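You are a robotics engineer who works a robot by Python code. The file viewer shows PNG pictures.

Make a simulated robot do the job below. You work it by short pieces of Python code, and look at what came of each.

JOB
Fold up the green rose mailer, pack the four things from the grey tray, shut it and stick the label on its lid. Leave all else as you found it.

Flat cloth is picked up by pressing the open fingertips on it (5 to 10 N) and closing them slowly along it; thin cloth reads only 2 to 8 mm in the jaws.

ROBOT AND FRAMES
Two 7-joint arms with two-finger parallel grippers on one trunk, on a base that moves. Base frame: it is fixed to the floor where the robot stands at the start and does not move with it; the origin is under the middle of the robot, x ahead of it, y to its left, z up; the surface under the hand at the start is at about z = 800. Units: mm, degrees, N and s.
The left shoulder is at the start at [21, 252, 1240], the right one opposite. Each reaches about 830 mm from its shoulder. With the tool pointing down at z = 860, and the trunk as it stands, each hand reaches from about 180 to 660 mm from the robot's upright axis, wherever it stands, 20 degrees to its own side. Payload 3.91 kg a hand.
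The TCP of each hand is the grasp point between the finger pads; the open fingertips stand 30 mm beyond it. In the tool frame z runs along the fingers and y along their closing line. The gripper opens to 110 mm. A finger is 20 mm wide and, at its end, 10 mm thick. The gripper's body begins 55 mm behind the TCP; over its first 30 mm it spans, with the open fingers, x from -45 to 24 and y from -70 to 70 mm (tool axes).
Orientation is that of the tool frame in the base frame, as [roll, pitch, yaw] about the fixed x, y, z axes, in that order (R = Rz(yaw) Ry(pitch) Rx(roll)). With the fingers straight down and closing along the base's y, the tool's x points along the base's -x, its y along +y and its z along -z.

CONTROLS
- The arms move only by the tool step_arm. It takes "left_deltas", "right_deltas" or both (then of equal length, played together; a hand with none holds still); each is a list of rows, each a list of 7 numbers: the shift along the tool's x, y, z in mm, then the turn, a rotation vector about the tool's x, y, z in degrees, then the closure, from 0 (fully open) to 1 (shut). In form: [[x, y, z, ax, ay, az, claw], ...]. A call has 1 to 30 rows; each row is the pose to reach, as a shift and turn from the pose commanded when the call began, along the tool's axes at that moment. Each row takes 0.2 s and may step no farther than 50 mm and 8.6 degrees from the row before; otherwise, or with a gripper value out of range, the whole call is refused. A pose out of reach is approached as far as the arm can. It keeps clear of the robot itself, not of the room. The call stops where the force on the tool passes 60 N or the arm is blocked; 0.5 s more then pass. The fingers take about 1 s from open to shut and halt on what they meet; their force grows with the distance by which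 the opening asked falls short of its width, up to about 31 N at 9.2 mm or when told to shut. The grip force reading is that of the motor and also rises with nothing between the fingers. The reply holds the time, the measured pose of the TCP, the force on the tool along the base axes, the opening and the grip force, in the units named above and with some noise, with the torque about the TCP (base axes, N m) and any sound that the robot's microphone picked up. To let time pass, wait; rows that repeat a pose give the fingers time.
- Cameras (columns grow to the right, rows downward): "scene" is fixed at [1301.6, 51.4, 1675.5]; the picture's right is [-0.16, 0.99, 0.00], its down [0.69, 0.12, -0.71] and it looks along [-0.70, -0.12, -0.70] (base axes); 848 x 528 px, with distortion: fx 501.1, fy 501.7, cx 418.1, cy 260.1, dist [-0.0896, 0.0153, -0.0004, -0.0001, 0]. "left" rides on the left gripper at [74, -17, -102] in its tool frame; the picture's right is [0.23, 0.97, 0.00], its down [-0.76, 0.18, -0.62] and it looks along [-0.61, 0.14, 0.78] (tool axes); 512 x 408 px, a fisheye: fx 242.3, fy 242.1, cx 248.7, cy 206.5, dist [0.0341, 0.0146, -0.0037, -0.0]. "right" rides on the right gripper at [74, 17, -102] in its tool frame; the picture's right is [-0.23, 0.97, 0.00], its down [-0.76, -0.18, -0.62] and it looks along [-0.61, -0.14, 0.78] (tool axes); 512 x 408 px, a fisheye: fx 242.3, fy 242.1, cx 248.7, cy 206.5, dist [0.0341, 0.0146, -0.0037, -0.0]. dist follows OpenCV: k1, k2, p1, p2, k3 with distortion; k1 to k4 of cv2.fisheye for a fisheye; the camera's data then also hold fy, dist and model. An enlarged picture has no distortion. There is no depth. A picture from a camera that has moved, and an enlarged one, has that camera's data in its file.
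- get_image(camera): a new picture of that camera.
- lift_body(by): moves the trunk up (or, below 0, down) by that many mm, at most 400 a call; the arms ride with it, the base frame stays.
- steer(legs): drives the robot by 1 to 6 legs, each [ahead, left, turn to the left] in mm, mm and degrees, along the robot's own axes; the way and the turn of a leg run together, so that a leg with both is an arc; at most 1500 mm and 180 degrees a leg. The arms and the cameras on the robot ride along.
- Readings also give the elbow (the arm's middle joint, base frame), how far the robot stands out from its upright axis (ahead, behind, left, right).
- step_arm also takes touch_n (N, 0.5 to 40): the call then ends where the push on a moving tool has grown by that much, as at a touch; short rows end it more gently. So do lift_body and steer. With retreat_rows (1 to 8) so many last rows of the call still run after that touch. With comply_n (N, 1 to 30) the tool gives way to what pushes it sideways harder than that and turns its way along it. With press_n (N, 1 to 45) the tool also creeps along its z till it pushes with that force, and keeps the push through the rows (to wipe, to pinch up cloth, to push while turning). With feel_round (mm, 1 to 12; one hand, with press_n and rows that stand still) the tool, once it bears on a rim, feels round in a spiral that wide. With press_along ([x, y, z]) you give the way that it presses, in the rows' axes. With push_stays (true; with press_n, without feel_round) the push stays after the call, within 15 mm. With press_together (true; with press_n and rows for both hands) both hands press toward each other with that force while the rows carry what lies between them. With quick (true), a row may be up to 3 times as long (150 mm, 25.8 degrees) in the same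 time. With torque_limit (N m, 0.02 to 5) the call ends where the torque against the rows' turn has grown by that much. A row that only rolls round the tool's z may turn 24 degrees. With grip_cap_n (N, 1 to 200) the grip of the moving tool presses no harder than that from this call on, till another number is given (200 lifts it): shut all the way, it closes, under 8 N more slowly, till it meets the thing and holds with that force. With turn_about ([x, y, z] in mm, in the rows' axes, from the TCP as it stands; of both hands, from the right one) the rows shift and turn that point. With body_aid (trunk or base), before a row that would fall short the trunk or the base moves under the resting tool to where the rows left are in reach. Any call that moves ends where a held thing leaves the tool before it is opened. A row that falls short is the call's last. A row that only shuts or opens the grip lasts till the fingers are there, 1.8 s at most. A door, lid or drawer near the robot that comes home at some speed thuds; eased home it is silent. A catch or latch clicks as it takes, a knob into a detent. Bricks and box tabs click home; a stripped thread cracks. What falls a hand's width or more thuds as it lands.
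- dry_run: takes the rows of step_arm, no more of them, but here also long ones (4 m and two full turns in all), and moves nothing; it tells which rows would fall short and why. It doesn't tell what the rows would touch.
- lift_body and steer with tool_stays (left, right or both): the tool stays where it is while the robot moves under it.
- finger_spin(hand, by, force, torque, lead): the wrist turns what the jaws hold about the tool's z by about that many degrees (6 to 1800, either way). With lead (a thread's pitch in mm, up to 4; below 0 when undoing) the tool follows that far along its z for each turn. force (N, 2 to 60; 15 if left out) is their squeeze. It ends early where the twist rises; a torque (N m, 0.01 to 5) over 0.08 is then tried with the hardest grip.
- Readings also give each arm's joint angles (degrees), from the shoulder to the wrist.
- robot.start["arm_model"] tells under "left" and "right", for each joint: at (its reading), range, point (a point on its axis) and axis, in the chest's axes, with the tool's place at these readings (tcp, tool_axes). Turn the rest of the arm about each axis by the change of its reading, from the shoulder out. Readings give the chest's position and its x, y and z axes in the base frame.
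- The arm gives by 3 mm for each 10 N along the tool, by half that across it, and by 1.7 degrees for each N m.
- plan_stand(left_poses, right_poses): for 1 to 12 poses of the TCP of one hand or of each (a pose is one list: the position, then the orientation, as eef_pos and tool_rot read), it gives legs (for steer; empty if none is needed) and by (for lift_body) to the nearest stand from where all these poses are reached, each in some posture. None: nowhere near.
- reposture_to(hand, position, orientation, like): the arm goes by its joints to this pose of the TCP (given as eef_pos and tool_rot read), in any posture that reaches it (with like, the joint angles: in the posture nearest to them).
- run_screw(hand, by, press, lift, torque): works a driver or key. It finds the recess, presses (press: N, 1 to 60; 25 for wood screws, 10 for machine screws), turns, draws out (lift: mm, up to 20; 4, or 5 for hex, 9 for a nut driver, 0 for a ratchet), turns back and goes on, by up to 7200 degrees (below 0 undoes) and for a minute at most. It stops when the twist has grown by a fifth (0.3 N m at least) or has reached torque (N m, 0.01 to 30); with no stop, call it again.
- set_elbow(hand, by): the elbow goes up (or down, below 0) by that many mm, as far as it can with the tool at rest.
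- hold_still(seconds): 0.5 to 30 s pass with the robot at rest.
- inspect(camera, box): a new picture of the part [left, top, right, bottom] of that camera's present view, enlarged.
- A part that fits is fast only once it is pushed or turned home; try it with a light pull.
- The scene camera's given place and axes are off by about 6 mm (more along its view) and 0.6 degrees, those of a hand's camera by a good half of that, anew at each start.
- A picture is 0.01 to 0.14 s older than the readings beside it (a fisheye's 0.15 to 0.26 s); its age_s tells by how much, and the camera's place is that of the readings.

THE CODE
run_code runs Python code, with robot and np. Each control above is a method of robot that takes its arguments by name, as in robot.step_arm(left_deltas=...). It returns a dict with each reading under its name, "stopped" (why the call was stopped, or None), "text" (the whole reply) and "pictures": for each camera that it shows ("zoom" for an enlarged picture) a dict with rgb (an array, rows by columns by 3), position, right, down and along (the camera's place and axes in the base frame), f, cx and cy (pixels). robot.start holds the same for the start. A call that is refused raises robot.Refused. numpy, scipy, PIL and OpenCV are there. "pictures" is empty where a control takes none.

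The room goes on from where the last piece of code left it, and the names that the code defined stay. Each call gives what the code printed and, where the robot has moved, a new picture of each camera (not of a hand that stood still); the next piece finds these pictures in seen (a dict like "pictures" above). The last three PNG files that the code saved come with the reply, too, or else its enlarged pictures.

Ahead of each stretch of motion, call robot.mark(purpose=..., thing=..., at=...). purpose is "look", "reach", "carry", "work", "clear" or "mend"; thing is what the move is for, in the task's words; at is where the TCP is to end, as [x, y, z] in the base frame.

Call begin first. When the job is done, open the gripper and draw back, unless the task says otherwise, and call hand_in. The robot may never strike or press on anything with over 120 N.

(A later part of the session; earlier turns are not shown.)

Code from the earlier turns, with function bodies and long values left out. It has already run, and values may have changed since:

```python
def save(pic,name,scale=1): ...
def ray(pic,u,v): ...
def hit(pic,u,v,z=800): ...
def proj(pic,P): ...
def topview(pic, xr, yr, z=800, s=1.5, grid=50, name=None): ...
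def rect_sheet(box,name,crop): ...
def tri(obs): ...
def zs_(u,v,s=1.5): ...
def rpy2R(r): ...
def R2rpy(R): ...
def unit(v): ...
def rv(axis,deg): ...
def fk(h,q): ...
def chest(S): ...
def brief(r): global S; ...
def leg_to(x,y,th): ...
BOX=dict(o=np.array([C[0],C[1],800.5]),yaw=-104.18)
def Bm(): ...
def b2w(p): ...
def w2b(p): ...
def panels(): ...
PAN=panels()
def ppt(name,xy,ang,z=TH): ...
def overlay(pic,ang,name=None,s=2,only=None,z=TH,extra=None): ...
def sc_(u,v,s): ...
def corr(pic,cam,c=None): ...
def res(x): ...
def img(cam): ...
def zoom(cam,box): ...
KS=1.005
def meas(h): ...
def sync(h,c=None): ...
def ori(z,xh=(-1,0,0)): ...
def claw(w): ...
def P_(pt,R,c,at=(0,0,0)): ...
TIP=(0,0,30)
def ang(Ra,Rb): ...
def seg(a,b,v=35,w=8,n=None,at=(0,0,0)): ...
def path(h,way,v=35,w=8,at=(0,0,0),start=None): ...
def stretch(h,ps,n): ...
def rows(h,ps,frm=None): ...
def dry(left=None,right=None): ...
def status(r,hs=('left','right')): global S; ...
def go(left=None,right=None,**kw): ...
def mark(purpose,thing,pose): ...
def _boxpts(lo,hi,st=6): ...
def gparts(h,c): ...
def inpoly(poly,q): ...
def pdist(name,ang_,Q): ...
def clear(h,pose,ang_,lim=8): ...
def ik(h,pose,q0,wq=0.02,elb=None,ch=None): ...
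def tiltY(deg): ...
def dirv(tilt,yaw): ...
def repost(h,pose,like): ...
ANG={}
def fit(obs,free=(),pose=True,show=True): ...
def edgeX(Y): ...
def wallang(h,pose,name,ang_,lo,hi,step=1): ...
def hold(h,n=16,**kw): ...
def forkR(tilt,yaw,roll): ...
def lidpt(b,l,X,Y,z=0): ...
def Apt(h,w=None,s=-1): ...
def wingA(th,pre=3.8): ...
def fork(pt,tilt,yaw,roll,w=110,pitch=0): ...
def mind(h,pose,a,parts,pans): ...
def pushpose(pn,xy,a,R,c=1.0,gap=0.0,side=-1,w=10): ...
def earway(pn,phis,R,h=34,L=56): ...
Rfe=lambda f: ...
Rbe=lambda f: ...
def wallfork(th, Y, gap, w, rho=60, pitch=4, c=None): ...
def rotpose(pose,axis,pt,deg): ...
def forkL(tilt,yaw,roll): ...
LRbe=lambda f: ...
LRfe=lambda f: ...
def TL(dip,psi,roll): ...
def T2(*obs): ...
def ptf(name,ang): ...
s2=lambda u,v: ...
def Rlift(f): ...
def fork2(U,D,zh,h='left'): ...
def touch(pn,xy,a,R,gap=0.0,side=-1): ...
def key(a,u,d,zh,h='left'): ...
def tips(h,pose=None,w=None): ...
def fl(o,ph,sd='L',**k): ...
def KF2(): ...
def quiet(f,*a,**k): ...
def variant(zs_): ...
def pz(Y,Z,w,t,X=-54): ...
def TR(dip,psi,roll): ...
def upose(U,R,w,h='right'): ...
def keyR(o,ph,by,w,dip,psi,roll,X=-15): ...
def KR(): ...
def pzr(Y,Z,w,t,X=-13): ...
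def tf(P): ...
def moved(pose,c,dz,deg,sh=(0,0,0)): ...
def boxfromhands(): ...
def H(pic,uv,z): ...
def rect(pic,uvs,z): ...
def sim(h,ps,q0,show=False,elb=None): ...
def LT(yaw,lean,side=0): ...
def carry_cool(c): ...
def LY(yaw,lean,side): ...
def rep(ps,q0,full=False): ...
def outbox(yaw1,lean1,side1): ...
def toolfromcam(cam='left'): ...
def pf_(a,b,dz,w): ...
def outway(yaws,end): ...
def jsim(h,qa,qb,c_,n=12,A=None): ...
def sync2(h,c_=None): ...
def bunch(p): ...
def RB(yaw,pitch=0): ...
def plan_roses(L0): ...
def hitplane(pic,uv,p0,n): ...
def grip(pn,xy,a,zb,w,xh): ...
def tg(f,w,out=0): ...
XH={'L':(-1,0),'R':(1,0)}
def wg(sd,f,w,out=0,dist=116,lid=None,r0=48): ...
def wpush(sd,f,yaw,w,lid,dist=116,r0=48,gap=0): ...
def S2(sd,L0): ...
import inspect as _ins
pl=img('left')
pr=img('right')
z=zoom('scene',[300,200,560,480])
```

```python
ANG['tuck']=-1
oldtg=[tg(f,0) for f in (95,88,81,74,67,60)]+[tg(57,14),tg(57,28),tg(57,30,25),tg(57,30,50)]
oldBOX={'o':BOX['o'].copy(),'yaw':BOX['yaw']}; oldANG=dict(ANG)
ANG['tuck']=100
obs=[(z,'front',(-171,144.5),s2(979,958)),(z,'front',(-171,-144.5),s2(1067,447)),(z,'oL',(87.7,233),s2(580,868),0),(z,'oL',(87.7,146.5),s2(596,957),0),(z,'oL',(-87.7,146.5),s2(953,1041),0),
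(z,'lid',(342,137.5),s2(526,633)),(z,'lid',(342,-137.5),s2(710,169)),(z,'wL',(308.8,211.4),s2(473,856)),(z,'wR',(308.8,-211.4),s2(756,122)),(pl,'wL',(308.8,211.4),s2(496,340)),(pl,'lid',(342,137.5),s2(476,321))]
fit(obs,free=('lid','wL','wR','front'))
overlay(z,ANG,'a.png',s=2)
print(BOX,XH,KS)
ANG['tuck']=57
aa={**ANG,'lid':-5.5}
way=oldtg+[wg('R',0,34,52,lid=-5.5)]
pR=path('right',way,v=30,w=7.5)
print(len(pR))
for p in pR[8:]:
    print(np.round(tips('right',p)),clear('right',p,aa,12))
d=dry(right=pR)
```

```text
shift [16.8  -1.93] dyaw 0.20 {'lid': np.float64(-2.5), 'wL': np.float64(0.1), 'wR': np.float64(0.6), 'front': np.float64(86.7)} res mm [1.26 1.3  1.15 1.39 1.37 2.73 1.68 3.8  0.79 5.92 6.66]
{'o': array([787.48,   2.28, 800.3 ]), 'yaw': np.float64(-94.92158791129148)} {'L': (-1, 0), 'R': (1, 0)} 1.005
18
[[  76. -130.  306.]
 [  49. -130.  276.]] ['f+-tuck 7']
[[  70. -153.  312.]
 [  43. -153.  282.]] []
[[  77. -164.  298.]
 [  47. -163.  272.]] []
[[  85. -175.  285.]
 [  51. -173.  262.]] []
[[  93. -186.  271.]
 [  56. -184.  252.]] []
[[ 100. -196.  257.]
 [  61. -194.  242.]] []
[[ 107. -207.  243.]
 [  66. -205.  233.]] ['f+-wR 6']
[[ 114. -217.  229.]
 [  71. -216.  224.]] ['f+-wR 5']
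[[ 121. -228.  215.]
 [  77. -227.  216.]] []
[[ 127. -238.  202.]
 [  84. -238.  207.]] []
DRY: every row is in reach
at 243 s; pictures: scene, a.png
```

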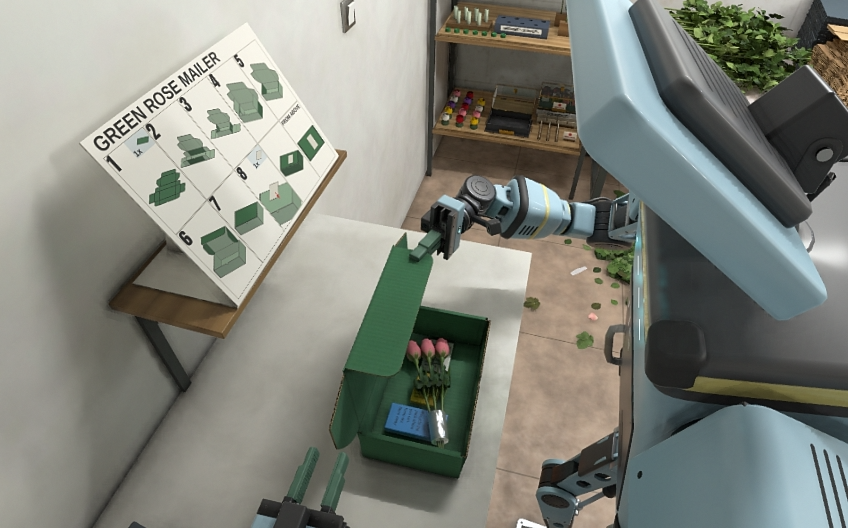

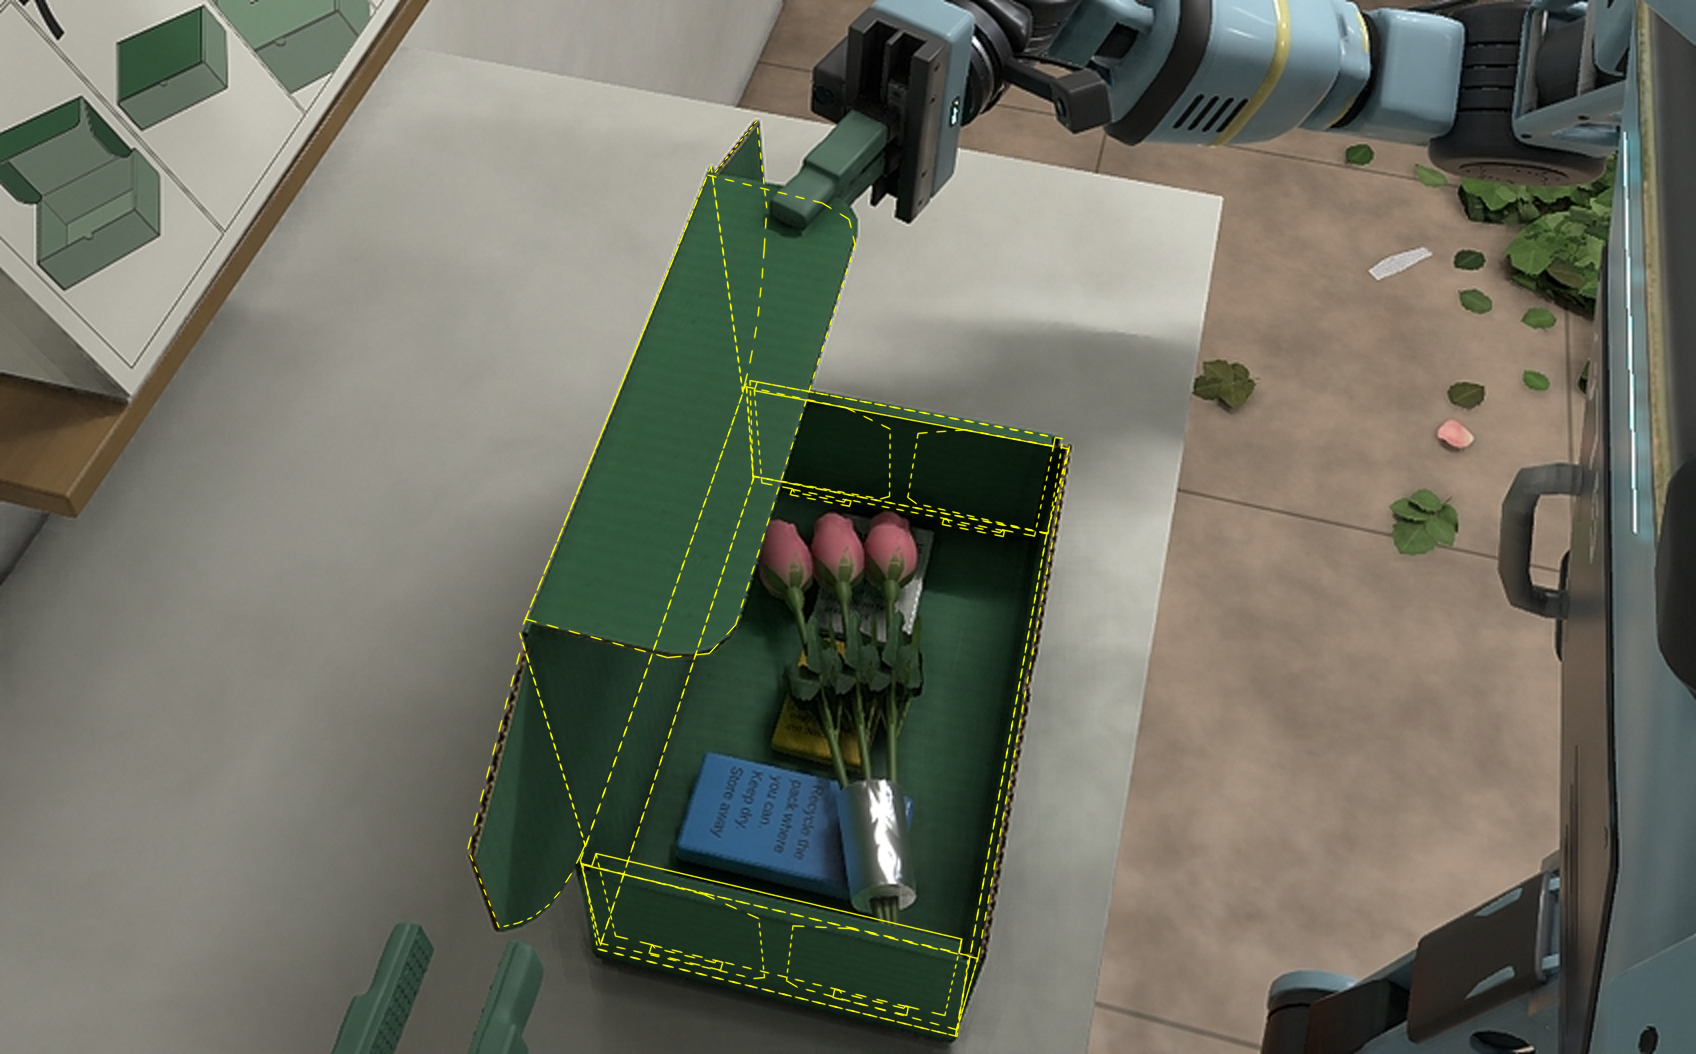

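```python
a_=oldtg[-1]; b_=wg('R',0,34,54,lid=-5.5)
mid=seg(a_,b_,n=2,at=TIP)[0]; mid=(mid[0]+Bm()@np.array([0,-22,6.]),mid[1],mid[2])
p1=path('right',oldtg,v=30,w=7.5)
p2=path('right',[mid,b_],v=30,w=8,at=TIP,start=oldtg[-1])
for p in p2: print(np.round(tips('right',p)).tolist(),clear('right',p,aa,14))
d=dry(right=p1+p2)
if 'every row' in d['text']:
    mark('clear','tuck flap of the mailer lid; on to the right wing',b_)
    r=go(right=p1+p2)
    z=zoom('scene',[300,200,560,480]); pl=img('left'); pr=img('right')
    save(z,'a.png',2); save(pl,'b.png',2); save(pr,'c.png',2)
```

```text
[[78.0, -170.0, 300.0], [47.0, -169.0, 274.0]] []
[[86.0, -187.0, 288.0], [52.0, -185.0, 265.0]] []
[[93.0, -203.0, 276.0], [56.0, -201.0, 257.0]] []
[[101.0, -220.0, 264.0], [61.0, -218.0, 249.0]] []
[[108.0, -225.0, 249.0], [67.0, -223.0, 239.0]] []
[[115.0, -230.0, 233.0], [72.0, -229.0, 228.0]] []
[[121.0, -235.0, 217.0], [78.0, -234.0, 218.0]] []
[[127.0, -240.0, 202.0], [84.0, -240.0, 207.0]] []
DRY: every row is in reach
t=247.1 stopped: None {"right joints allow a turn about the tool's z of": [90.0, -270.0], 'stops so far': 3}
   right tcp(box) [ 107.58 -271.65  203.6 ] tip [ 107.63 -241.65  203.72] F(box) [ 0.46 -0.66  0.6 ] w 33.3 g 0.1 dev [ 1.94 -1.45 -0.76] 0.3 q [ 53.  41. -31.  52. 140. -98.  90.]
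at 247 s; pictures: scene, right, a.png, b.png, c.png
```

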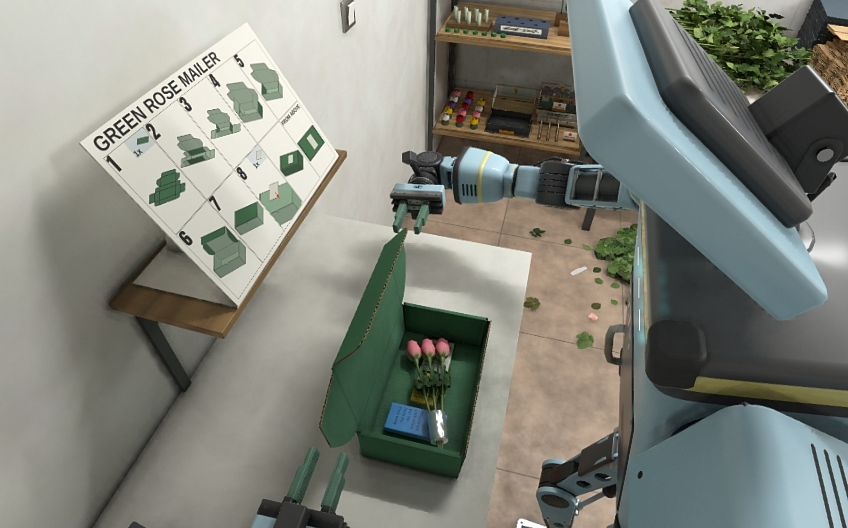

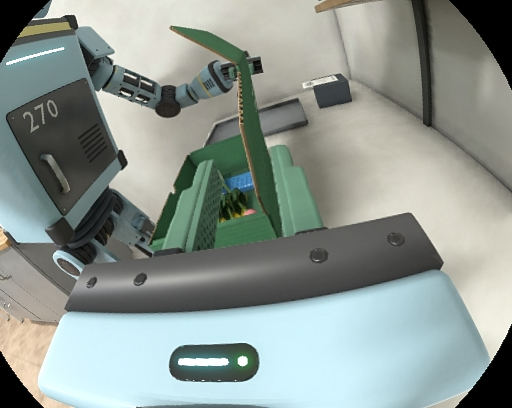

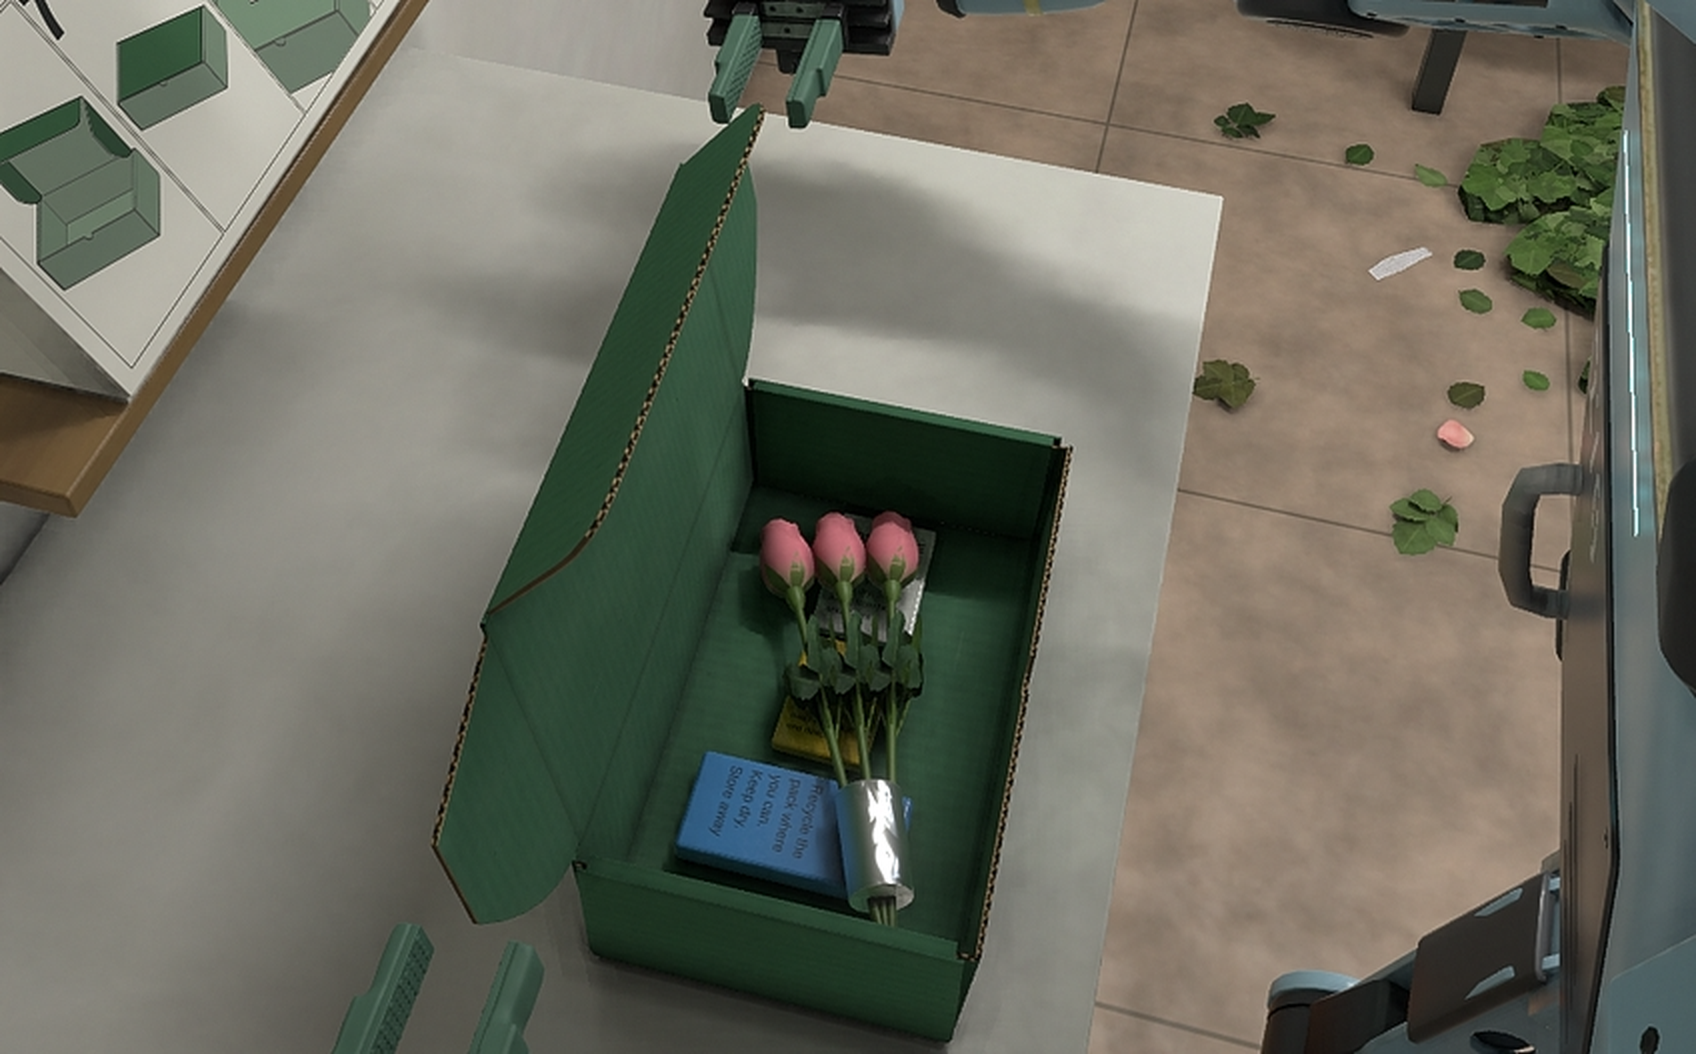

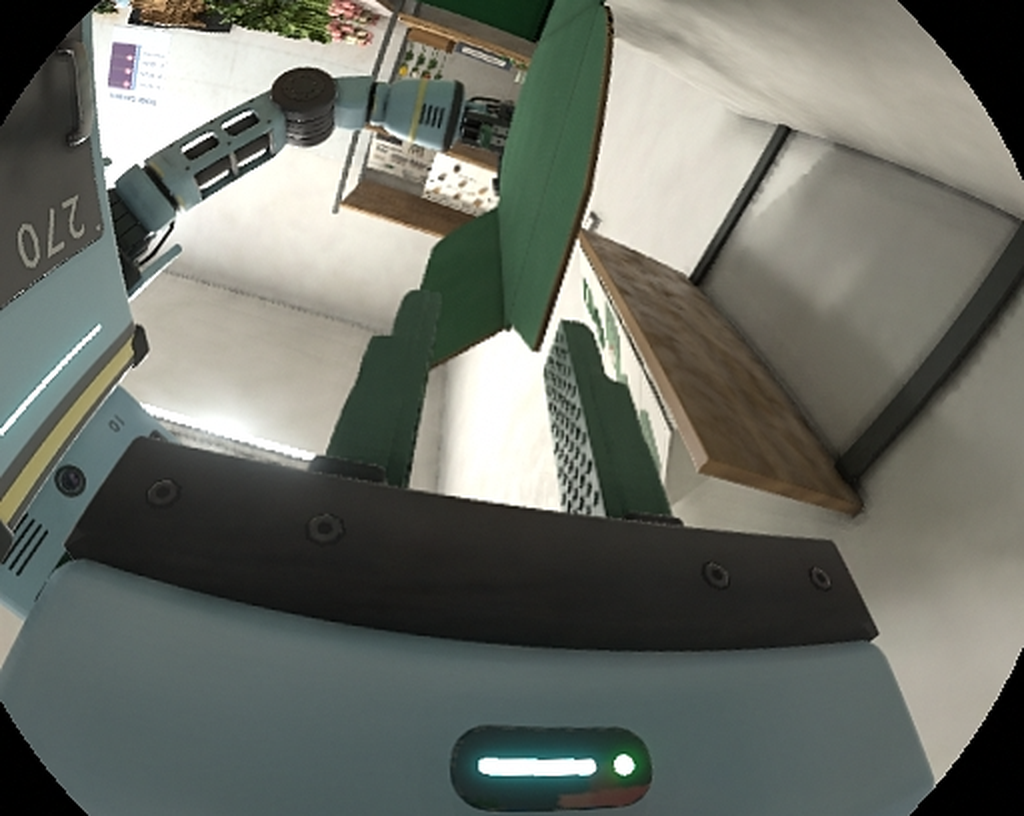

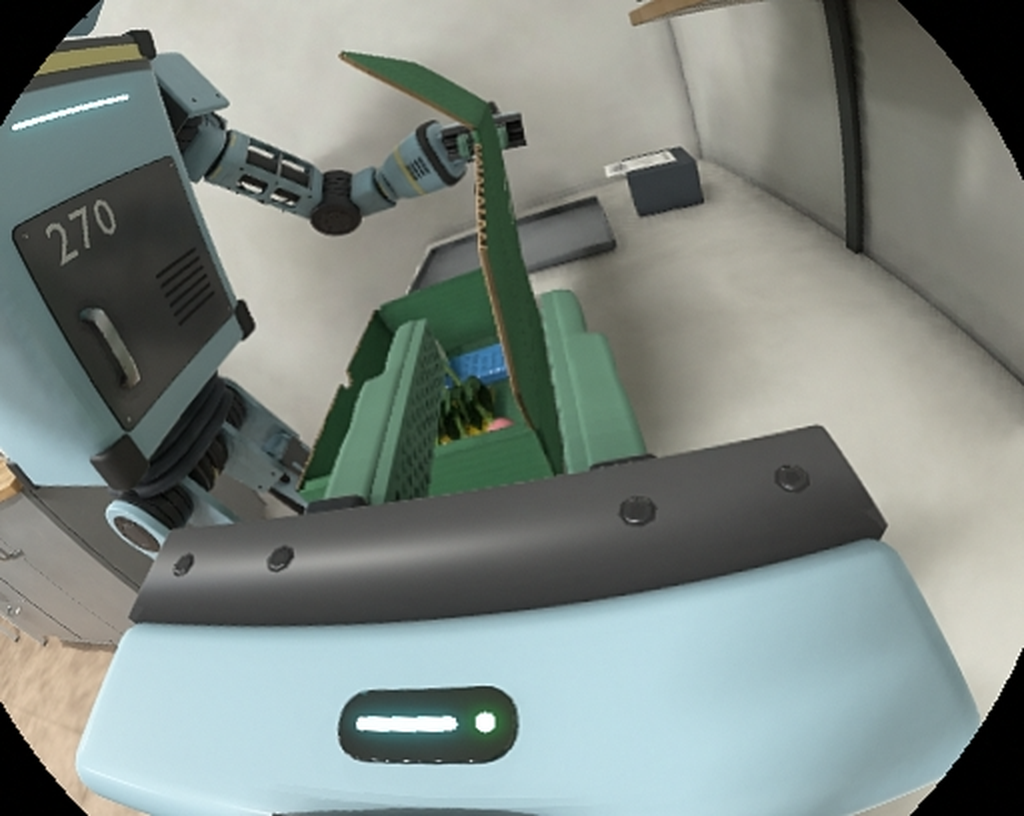

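```python
obs=[(z,'front',(-171,144.5),s2(975,958)),(z,'front',(-171,-144.5),s2(1068,448)),(z,'oL',(87.7,233),s2(576,866),0),(z,'oL',(87.7,146.5),s2(592,956),0),(z,'oL',(-87.7,146.5),s2(949,1041),0),
(z,'lid',(342,137.5),s2(484,625)),(z,'lid',(342,-137.5),s2(682,164)),(z,'wL',(308.8,211.4),s2(436,846)),(pl,'wL',(308.8,211.4),s2(536,349)),(pl,'lid',(342,137.5),s2(510,328)),
(pr,'wR',(308.8,-211.4),s2(475,143)),(pr,'wR',(245.3,-211.5),s2(480,246)),(pr,'tuck',(421.5,-109),s2(341,55))]
fit(obs,free=('lid','wL','wR','front','tuck'))
overlay(z,ANG,'a.png',s=2); overlay(pl,ANG,'b.png',only=['lid','wL','tuck','oL']); overlay(pr,ANG,'c.png',only=['lid','wR','tuck','oR','front'])
print(BOX,ANG)
for h in ('left','right'):
    m=robot.start['arm_model'][h]
    print(h,[ (j['range']) for j in m['joints']] if 'joints' in m else m)
```

```text
shift [7.34 1.28] dyaw 1.51 {'lid': np.float64(-6.8), 'wL': np.float64(-2.2), 'wR': np.float64(9.5), 'front': np.float64(82.2), 'tuck': np.float64(52.3)} res mm [ 5.09  4.9   5.53  3.6   1.46  5.08  9.69  4.23  7.92 10.04 32.45 57.33  3.84]
{'o': array([788.13,  -5.14, 800.3 ]), 'yaw': np.float64(-93.41329334469728)} {'front': np.float64(82.20753385397586), 'feR': 90, 'feL': 90, 'wR': np.float64(9.520023141241355), 'back': np.float64(88.41130354552527), 'lid': np.float64(-6.8185367274569835), 'pitch': 0, 'beR': 90, 'beL': 90, 'roll': 0, 'dz': 0, 'oL': 90, 'oR': 90, 'sL': 90, 'iL': 90, 'sR': 90, 'iR': 90, 'wL': np.float64(-2.156096161154685), 'tuck': np.float64(52.34418911672314)}
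left {'at': [86.25, 46.95, -79.79, 95.93, 78.99, -89.44, 48.12], 'range': [[-66.0, 170.0], [-23.0, 147.0], [-147.0, 147.0], [2.0, 144.0], [-164.0, 164.0], [-115.0, 115.0], [-172.0, 172.0]], 'point': [[20.0, 182.0, 0.0], [20.0, 252.0, 0.0], [88.0, 325.0, -4.5], [268.6, 475.1, -11.0], [355.5, 421.7, 1.2], [492.4, 266.3, 29.2], [504.1, 266.3, -24.6]], 'axis': [[0.0, -1.0, 0.0], [0.0655, 0.0, 0.9979], [-0.6811, -0.7308, 0.0447], [0.0648, -0.121, -0.9905], [-0.655, 0.7437, -0.1337], [-0.7266, -0.6685, -0.1588], [-0.2138, 0.0003, 0.9769]], 'slides': [False, False, False, False, False, False, False], 'tcp': [533.0, 266.3, -156.5], 'tool_axes': [[-0.9769, -0.0013, -0.2138], [-0.0012, 1.0, -0.0006], [0.2138, -0.0003, -0.9769]]}
right {'at': [123.34, 17.99, -143.87, 108.77, -81.11, 40.37, -103.26], 'range': [[-66.0, 170.0], [-23.0, 147.0], [-147.0, 147.0], [2.0, 144.0], [-164.0, 164.0], [-115.0, 115.0], [-172.0, 172.0]], 'point': [[20.0, -182.0, 0.0], [20.0, -252.0, 0.0], [99.3, -282.8, 52.2], [302.3, -338.0, 156.7], [361.0, -279.4, 96.0], [425.5, -147.7, -52.8], [437.3, -147.7, -106.5]], 'axis': [[0.0, -1.0, 0.0], [0.5496, 0.0, -0.8355], [0.7946, -0.3089, 0.5227], [-0.1156, 0.7682, 0.6297], [0.3087, 0.6303, -0.7123], [-0.9506, 0.2295, -0.2089], [0.2146, -0.0001, -0.9767]], 'slides': [False, False, False, False, False, False, False], 'tcp': [466.3, -147.7, -238.4], 'tool_axes': [[-0.9767, 0.0001, -0.2146], [0.0001, 1.0, -0.0001], [0.2146, -0.0001, -0.9767]]}
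at 247 s; pictures: a.png, b.png, c.png
```

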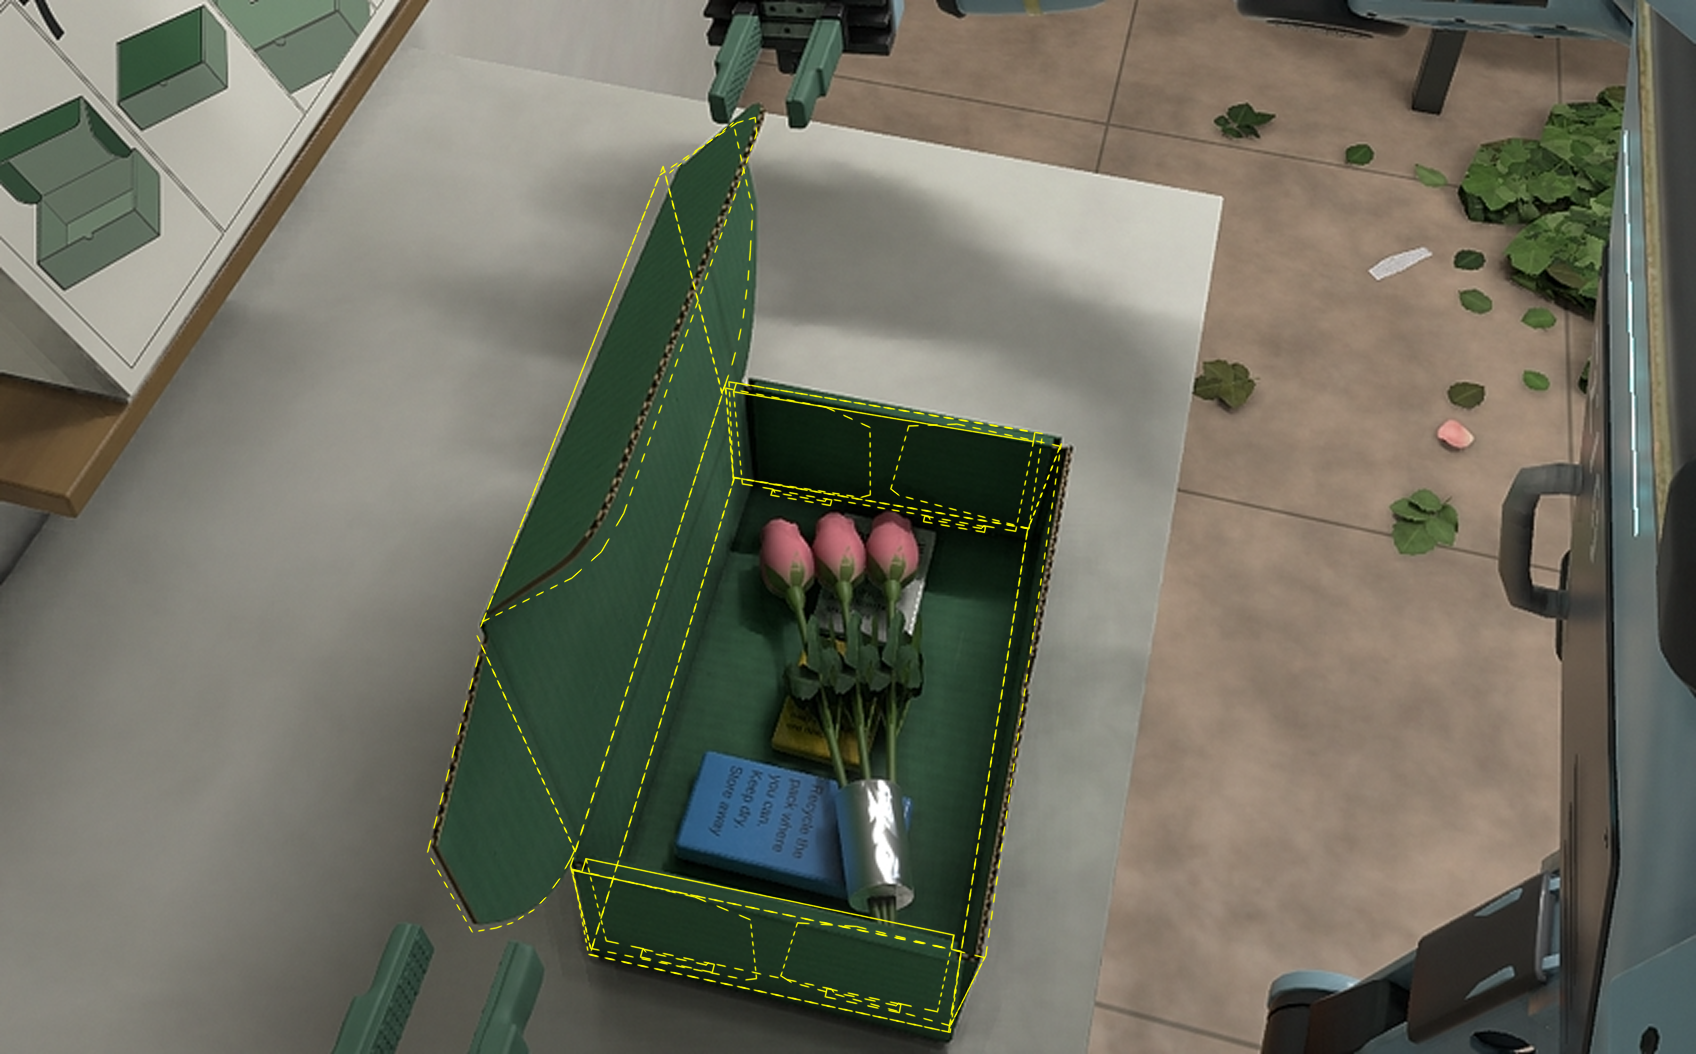

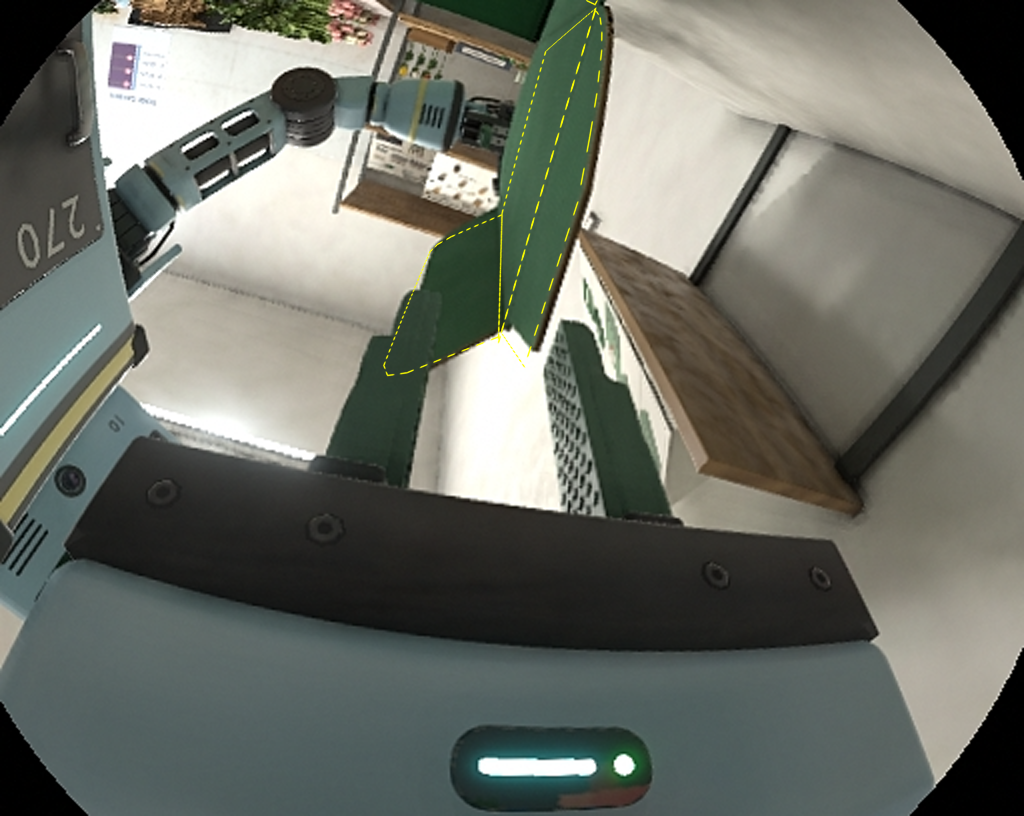

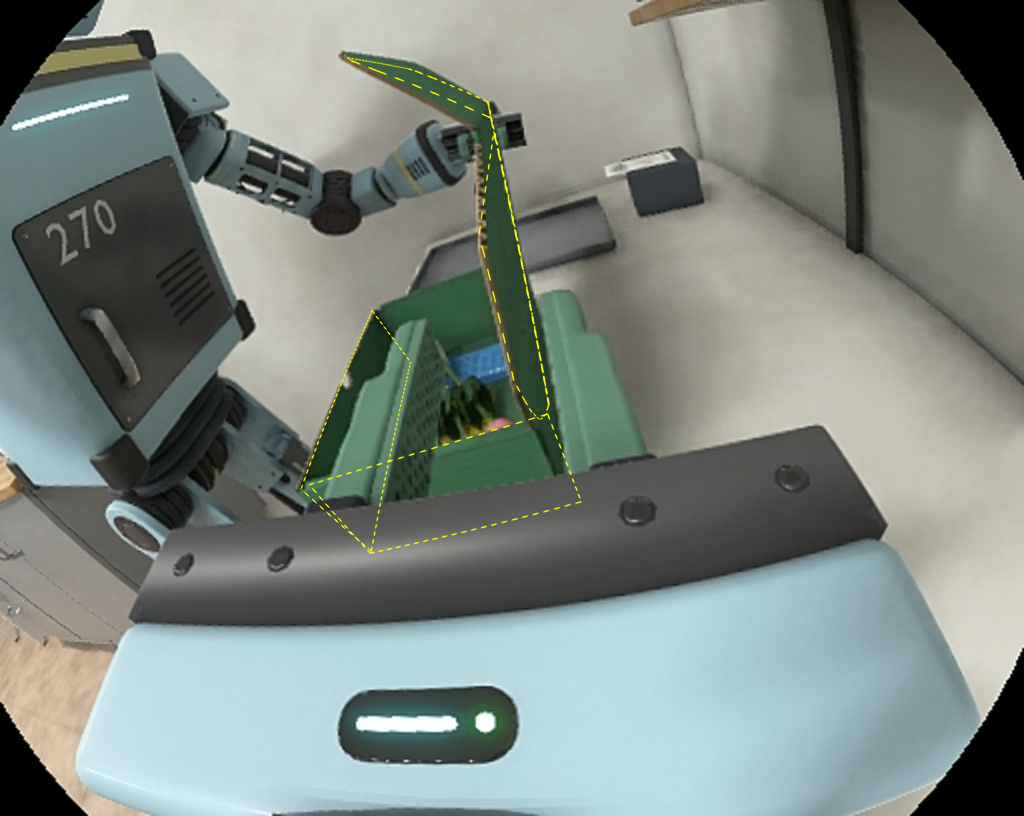

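```python
obs=[(z,'front',(-171,144.5),s2(975,958)),(z,'front',(-171,-144.5),s2(1068,448)),(z,'oL',(87.7,233),s2(576,866),0),(z,'oL',(87.7,146.5),s2(592,956),0),(z,'oL',(-87.7,146.5),s2(949,1041),0),
(z,'lid',(342,137.5),s2(484,625)),(z,'lid',(342,-137.5),s2(682,164)),(z,'wL',(308.8,211.4),s2(436,846)),(pl,'wL',(308.8,211.4),s2(536,349)),(pl,'lid',(342,137.5),s2(510,328)),
(pr,'wR',(308.8,-211.4),s2(480,246)),(pr,'tuck',(421.5,-109),s2(341,55)),(z,'oR',(87.7,-233),s2(748,381),0),(pr,'front',(-171,-144.5),s2(300,490)),(pr,'front',(-171,144.5),s2(377,311))]
fit(obs,free=('lid','wL','wR','front','tuck'))
overlay(z,ANG,'a.png',s=2); overlay(pl,ANG,'b.png',only=['lid','wL','tuck','oL']); overlay(pr,ANG,'c.png',only=['lid','wR','tuck','oR','front'])
print(BOX,ANG)
```

```text
shift [-6.22 -1.29] dyaw -1.75 {'lid': np.float64(-8.1), 'wL': np.float64(-0.4), 'wR': np.float64(2.1), 'front': np.float64(86.8), 'tuck': np.float64(50.0)} res mm [1.56 1.33 1.18 1.82 1.35 2.84 1.97 3.73 5.77 7.22 1.09 0.9  3.48 3.18 4.33]
{'o': array([787.21,   1.15, 800.3 ]), 'yaw': np.float64(-95.16245219975131)} {'front': np.float64(86.81986357327587), 'feR': 90, 'feL': 90, 'wR': np.float64(2.1270609160838836), 'back': np.float64(88.41130354552527), 'lid': np.float64(-8.082618473305011), 'pitch': 0, 'beR': 90, 'beL': 90, 'roll': 0, 'dz': 0, 'oL': 90, 'oR': 90, 'sL': 90, 'iL': 90, 'sR': 90, 'iR': 90, 'wL': np.float64(-0.392233700333899), 'tuck': np.float64(50.00998305317711)}
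at 247 s; pictures: a.png, b.png, c.png
```

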